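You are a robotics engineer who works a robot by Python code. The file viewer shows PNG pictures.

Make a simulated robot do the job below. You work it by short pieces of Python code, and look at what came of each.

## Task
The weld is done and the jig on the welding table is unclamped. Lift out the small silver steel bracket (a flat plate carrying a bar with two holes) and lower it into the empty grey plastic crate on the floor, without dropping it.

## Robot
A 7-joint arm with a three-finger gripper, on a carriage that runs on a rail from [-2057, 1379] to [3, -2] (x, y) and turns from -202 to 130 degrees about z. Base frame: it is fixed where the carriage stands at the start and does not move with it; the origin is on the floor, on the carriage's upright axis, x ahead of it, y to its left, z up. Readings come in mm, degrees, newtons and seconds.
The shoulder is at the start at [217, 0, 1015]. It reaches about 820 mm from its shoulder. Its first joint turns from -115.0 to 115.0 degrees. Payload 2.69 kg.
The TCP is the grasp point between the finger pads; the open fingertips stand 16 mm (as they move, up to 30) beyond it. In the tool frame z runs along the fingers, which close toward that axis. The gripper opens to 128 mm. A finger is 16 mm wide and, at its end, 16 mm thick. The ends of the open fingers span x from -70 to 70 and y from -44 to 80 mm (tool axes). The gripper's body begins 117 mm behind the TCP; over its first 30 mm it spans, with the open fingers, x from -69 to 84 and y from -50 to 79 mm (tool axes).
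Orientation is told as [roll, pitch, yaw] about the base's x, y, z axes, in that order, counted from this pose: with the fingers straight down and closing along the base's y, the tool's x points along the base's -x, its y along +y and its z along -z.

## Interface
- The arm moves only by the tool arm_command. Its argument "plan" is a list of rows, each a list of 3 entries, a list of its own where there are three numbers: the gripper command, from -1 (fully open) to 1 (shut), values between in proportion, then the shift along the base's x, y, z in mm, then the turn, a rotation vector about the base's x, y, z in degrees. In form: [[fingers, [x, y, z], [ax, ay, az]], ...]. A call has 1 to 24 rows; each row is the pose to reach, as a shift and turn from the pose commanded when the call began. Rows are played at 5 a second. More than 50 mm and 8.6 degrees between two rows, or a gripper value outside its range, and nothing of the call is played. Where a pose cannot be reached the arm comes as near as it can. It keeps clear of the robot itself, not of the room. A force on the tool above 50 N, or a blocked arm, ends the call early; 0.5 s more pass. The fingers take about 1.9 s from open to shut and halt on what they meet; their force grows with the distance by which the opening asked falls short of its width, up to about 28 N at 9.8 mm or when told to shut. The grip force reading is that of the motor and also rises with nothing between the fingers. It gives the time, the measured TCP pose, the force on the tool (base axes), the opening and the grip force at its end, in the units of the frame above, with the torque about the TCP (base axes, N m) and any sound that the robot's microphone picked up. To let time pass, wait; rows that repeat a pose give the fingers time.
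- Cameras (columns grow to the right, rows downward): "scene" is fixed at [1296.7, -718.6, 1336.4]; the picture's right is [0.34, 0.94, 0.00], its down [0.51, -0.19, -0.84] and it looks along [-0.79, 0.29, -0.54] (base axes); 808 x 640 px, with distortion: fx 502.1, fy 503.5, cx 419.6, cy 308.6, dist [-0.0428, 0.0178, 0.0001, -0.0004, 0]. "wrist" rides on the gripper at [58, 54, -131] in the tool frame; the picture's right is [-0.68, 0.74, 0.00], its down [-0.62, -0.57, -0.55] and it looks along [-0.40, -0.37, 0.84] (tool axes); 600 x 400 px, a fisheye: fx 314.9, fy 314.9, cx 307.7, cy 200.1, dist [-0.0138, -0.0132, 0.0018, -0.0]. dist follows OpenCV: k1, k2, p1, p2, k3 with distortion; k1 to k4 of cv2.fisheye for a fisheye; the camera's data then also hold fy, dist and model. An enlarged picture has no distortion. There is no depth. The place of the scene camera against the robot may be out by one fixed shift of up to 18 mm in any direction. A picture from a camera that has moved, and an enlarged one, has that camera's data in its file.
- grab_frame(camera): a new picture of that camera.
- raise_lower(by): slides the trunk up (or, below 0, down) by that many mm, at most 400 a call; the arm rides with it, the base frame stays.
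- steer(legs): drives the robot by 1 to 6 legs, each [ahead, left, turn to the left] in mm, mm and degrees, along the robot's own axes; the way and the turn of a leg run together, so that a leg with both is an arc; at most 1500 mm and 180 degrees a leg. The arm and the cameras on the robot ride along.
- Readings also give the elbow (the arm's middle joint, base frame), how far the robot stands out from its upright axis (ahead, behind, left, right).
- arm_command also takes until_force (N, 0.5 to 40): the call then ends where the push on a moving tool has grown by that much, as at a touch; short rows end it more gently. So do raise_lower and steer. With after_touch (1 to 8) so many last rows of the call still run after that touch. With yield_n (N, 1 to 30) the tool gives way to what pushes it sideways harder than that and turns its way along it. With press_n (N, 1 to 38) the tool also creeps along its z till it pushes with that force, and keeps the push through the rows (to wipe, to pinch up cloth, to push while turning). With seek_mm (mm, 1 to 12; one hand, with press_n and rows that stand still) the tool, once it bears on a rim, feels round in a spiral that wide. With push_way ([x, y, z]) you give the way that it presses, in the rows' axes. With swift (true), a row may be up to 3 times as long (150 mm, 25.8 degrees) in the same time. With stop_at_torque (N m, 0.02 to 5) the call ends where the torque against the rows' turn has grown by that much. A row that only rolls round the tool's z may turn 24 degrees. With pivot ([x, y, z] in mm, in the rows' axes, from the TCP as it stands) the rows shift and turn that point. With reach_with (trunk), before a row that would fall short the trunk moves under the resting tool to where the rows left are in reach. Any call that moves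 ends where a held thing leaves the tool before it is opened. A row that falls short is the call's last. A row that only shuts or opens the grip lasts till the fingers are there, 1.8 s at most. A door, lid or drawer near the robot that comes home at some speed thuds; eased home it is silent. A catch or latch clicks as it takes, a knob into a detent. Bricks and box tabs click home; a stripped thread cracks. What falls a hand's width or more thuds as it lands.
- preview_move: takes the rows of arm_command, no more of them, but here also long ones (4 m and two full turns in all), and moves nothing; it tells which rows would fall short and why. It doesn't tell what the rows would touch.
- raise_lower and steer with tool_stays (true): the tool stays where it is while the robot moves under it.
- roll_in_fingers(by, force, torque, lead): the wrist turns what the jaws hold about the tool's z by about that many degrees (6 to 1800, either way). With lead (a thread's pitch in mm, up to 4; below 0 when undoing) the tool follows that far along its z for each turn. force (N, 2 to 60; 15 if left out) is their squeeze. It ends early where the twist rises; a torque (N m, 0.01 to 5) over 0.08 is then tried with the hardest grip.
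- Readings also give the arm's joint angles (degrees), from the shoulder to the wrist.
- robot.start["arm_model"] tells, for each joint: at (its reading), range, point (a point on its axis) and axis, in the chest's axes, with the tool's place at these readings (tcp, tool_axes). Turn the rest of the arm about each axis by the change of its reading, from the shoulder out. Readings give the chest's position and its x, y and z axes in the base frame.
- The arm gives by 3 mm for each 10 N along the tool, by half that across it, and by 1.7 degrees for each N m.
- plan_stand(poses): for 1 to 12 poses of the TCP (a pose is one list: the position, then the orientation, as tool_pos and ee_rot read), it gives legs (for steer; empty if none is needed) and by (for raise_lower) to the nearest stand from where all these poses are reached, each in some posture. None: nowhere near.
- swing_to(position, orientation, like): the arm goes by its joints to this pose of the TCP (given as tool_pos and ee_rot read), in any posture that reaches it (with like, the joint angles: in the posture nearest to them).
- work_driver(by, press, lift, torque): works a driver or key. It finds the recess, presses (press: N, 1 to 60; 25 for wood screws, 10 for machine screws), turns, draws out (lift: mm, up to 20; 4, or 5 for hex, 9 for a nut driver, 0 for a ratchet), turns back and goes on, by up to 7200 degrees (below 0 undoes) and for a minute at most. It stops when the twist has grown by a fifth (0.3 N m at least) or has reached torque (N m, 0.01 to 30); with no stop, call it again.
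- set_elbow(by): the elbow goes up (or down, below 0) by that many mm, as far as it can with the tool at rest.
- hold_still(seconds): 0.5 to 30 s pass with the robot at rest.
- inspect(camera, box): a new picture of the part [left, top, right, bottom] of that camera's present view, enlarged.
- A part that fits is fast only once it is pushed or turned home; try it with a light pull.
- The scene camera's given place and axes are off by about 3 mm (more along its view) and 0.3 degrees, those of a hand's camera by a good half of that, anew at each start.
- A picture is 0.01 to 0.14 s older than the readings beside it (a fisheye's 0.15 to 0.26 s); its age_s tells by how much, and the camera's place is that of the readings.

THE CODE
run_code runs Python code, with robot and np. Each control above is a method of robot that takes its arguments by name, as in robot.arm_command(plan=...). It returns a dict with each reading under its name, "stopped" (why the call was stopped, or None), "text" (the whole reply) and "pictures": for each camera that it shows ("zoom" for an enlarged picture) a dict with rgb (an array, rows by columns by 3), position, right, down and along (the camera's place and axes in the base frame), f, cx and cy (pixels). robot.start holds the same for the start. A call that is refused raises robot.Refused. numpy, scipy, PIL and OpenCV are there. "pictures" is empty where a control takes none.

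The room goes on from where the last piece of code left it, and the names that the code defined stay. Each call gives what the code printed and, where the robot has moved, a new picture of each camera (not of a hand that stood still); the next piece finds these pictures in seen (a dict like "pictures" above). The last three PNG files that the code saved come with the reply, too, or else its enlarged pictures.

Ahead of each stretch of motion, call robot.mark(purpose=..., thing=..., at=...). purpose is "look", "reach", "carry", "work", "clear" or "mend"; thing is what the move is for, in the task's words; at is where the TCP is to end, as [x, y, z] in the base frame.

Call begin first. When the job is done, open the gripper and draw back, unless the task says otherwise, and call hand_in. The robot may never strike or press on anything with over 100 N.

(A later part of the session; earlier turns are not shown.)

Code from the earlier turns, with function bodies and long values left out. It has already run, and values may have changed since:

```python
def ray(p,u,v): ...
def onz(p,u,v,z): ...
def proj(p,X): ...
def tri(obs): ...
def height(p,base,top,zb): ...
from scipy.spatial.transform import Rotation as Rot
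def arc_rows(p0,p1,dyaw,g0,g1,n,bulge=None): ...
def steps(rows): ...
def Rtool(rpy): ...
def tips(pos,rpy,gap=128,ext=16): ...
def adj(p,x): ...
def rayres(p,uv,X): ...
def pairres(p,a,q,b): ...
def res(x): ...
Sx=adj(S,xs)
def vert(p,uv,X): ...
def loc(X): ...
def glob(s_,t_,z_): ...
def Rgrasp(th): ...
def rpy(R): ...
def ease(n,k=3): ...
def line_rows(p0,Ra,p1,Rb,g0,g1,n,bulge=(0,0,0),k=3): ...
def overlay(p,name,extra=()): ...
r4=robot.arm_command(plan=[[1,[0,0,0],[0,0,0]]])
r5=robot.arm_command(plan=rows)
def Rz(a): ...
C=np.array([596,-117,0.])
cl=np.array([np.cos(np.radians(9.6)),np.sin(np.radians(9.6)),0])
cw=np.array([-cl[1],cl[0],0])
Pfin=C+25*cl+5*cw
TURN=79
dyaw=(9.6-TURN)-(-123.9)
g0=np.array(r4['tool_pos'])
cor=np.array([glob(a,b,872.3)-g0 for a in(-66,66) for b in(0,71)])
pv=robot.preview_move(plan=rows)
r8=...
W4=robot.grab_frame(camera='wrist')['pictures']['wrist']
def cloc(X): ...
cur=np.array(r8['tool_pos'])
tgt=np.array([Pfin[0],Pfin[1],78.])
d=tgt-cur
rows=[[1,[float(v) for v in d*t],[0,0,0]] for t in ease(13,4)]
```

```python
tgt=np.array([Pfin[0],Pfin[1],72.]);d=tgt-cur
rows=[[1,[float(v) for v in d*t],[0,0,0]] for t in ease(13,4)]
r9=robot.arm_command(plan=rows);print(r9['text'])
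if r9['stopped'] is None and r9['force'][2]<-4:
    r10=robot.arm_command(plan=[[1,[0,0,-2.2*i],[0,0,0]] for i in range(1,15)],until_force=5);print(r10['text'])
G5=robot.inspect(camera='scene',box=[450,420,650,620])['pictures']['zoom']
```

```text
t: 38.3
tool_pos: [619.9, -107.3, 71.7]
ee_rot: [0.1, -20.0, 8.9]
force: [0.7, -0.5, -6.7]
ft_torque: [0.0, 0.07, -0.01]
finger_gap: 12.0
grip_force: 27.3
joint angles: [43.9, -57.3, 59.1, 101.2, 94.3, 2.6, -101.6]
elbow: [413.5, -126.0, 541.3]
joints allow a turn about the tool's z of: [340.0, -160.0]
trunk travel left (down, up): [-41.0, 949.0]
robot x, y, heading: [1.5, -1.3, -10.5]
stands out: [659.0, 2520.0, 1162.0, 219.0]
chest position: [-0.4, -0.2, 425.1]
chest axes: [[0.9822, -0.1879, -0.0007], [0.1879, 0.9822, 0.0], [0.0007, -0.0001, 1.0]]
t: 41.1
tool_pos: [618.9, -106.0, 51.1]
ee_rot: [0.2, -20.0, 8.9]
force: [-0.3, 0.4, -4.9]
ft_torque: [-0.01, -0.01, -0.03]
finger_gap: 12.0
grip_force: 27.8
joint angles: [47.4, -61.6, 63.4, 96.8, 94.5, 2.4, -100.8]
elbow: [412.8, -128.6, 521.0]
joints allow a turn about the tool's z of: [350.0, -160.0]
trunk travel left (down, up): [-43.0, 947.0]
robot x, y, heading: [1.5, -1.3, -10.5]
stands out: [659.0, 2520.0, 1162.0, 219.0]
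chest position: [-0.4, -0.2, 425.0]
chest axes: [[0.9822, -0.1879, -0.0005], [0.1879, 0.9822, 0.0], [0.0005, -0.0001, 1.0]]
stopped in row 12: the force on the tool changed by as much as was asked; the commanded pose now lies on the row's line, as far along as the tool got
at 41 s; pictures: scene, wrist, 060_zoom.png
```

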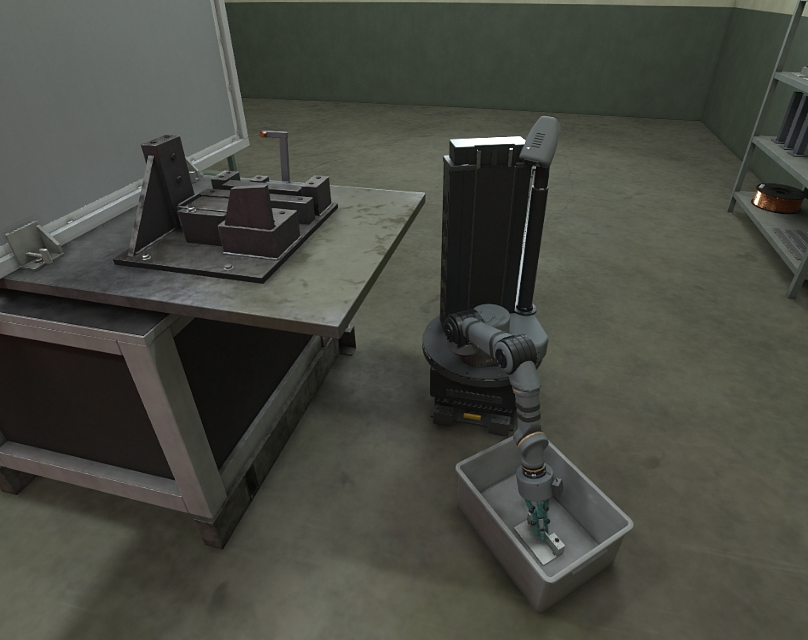

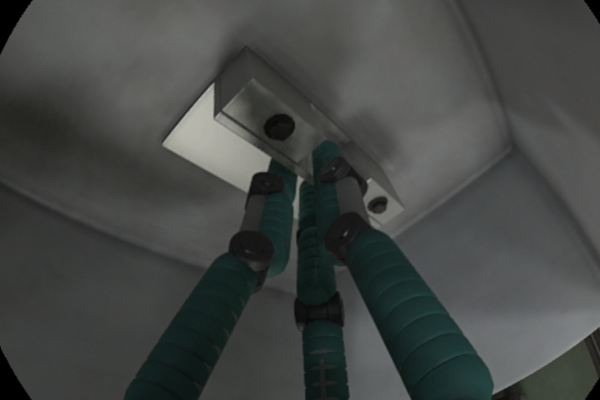

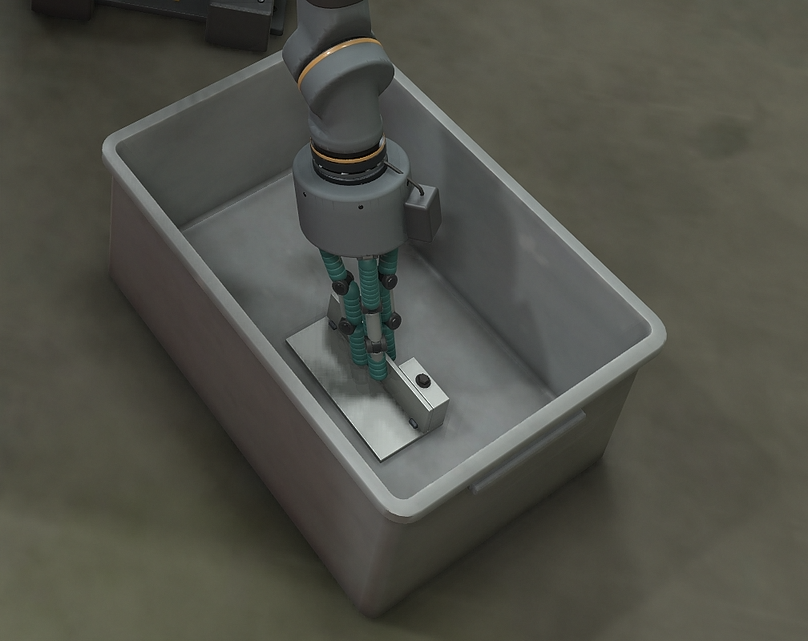

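```python
robot.mark(purpose='clear',thing='small silver steel bracket',at=[590,-111,320])
r11=robot.arm_command(plan=[[1,[0,0,-1.5],[0,0,0]],[1,[0,0,-1.5],[0,0,0]],[0.4,[0,0,-1.5],[0,0,0]]]);print(r11['text'])
Rn=Rtool(r11['ee_rot']);back=-Rn[:,2]
rows=[]
for h,g in zip((5,15,32,55,85,120,155,190,220,245,262,270),(0.4,0.4,0.4,0.4,0.2,0,-0.2,-0.4,-0.6,-0.8,-1,-1)):
    lat=back[:2]/back[2]*(min(h,45)+max(0,h-45)*0.12)
    rows.append([g,[float(lat[0]),float(lat[1]),float(h)],[0,0,0]])
print(rows[-1],robot.preview_move(plan=rows)['text'])
```

```text
t: 42.8
tool_pos: [620.0, -107.2, 49.2]
ee_rot: [0.1, -20.0, 8.9]
force: [0.4, 0.6, 0.4]
mean force: [-0.11, 0.02, -0.28]
ft_torque: [0.0, 0.04, 0.0]
finger_gap: 37.8
grip_force: 0.0
joint angles: [47.8, -62.1, 64.0, 96.2, 94.5, 2.3, -100.7]
elbow: [414.8, -127.3, 519.0]
joints allow a turn about the tool's z of: [350.0, -160.0]
trunk travel left (down, up): [-43.0, 947.0]
robot x, y, heading: [1.5, -1.3, -10.5]
stands out: [673.0, 2520.0, 1162.0, 219.0]
chest position: [-0.5, -0.2, 425.1]
chest axes: [[0.9822, -0.188, -0.0001], [0.188, 0.9822, 0.0], [0.0001, 0.0, 1.0]]
[-1, [-25.869645620415266, -4.186436786898932, 270.0], [0, 0, 0]] every row is in reach
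at 43 s; pictures: scene, wrist
```

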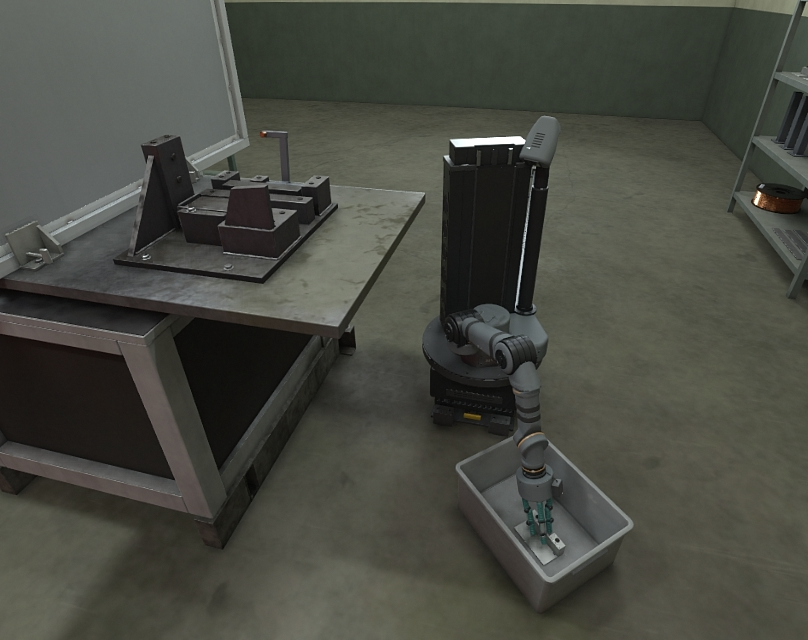

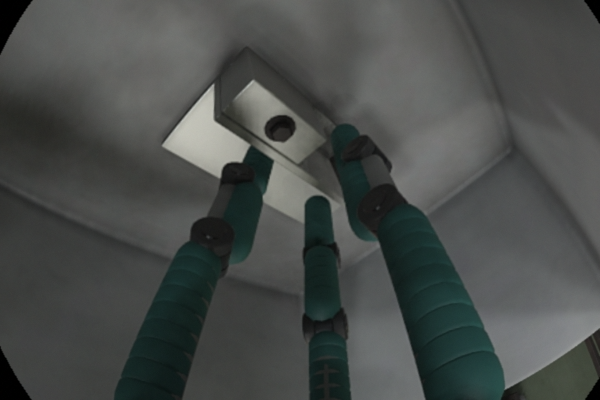

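```python
r12=robot.arm_command(plan=rows);print(r12['text'])
G6=robot.inspect(camera='scene',box=[450,420,650,620])['pictures']['zoom']
G7=robot.inspect(camera='scene',box=[100,110,360,300])['pictures']['zoom']
```

```text
t: 45.9
tool_pos: [594.3, -109.1, 319.5]
ee_rot: [-0.3, -20.0, 9.2]
force: [-0.4, -0.4, 0.0]
ft_torque: [0.0, -0.02, 0.01]
finger_gap: 128.2
grip_force: 0.1
joint angles: [-2.9, 9.9, 12.0, 116.2, 5.0, 40.2, -48.7]
elbow: [304.4, -61.7, 696.7]
joints allow a turn about the tool's z of: [240.0, -150.0]
trunk travel left (down, up): [-43.0, 947.0]
robot x, y, heading: [1.5, -1.3, -10.5]
stands out: [685.0, 2520.0, 1162.0, 218.0]
chest position: [-0.6, -0.2, 425.1]
chest axes: [[0.9822, -0.188, 0.0], [0.188, 0.9822, 0.0], [0.0, 0.0, 1.0]]
at 46 s; pictures: scene, wrist, 066_zoom.png, 067_zoom.png
```

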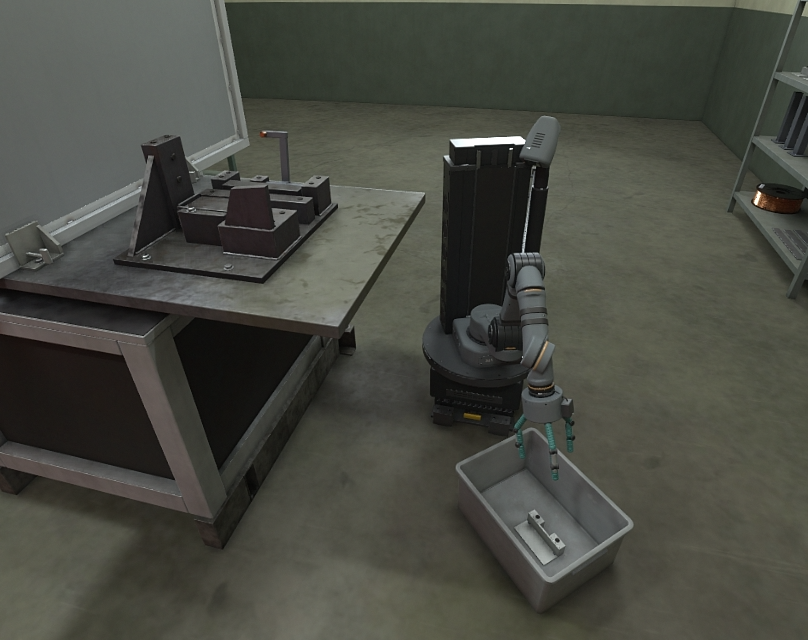

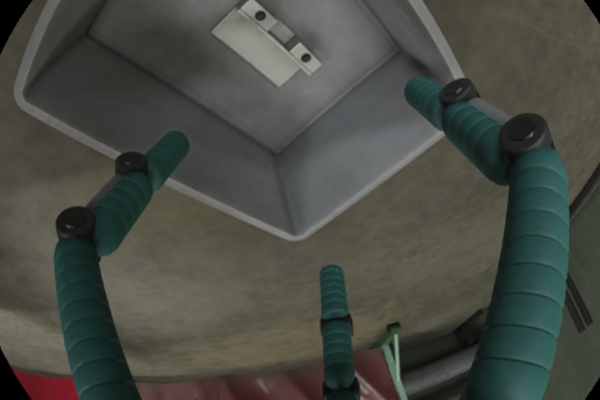

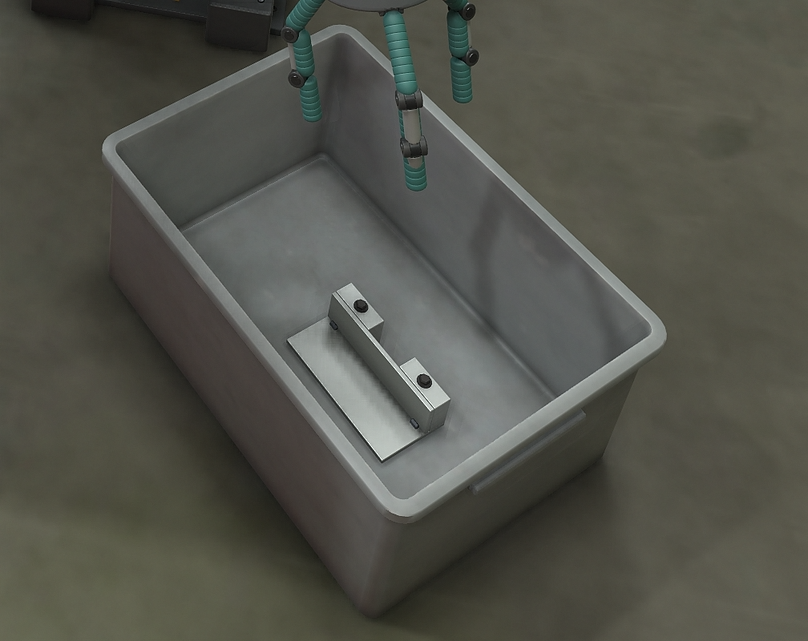

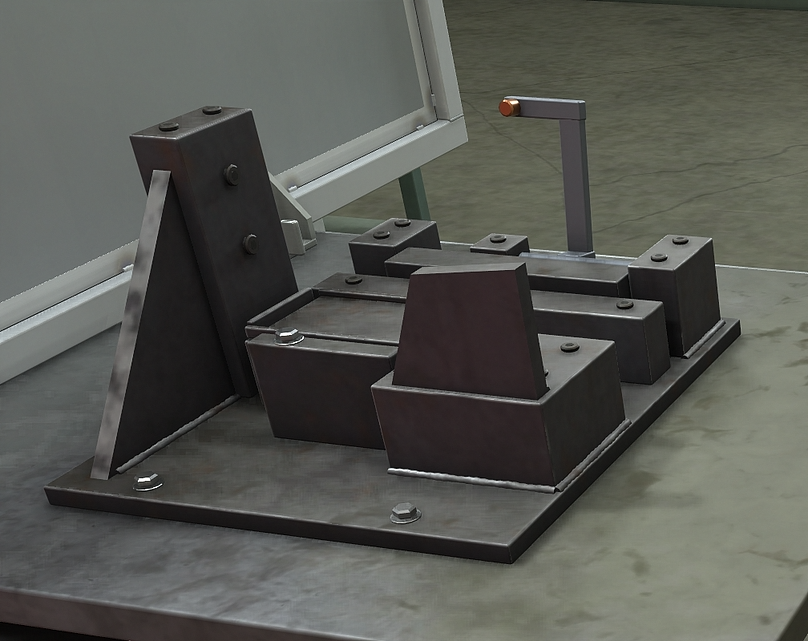

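Request:
hand_in()

```text
Handed in.
```

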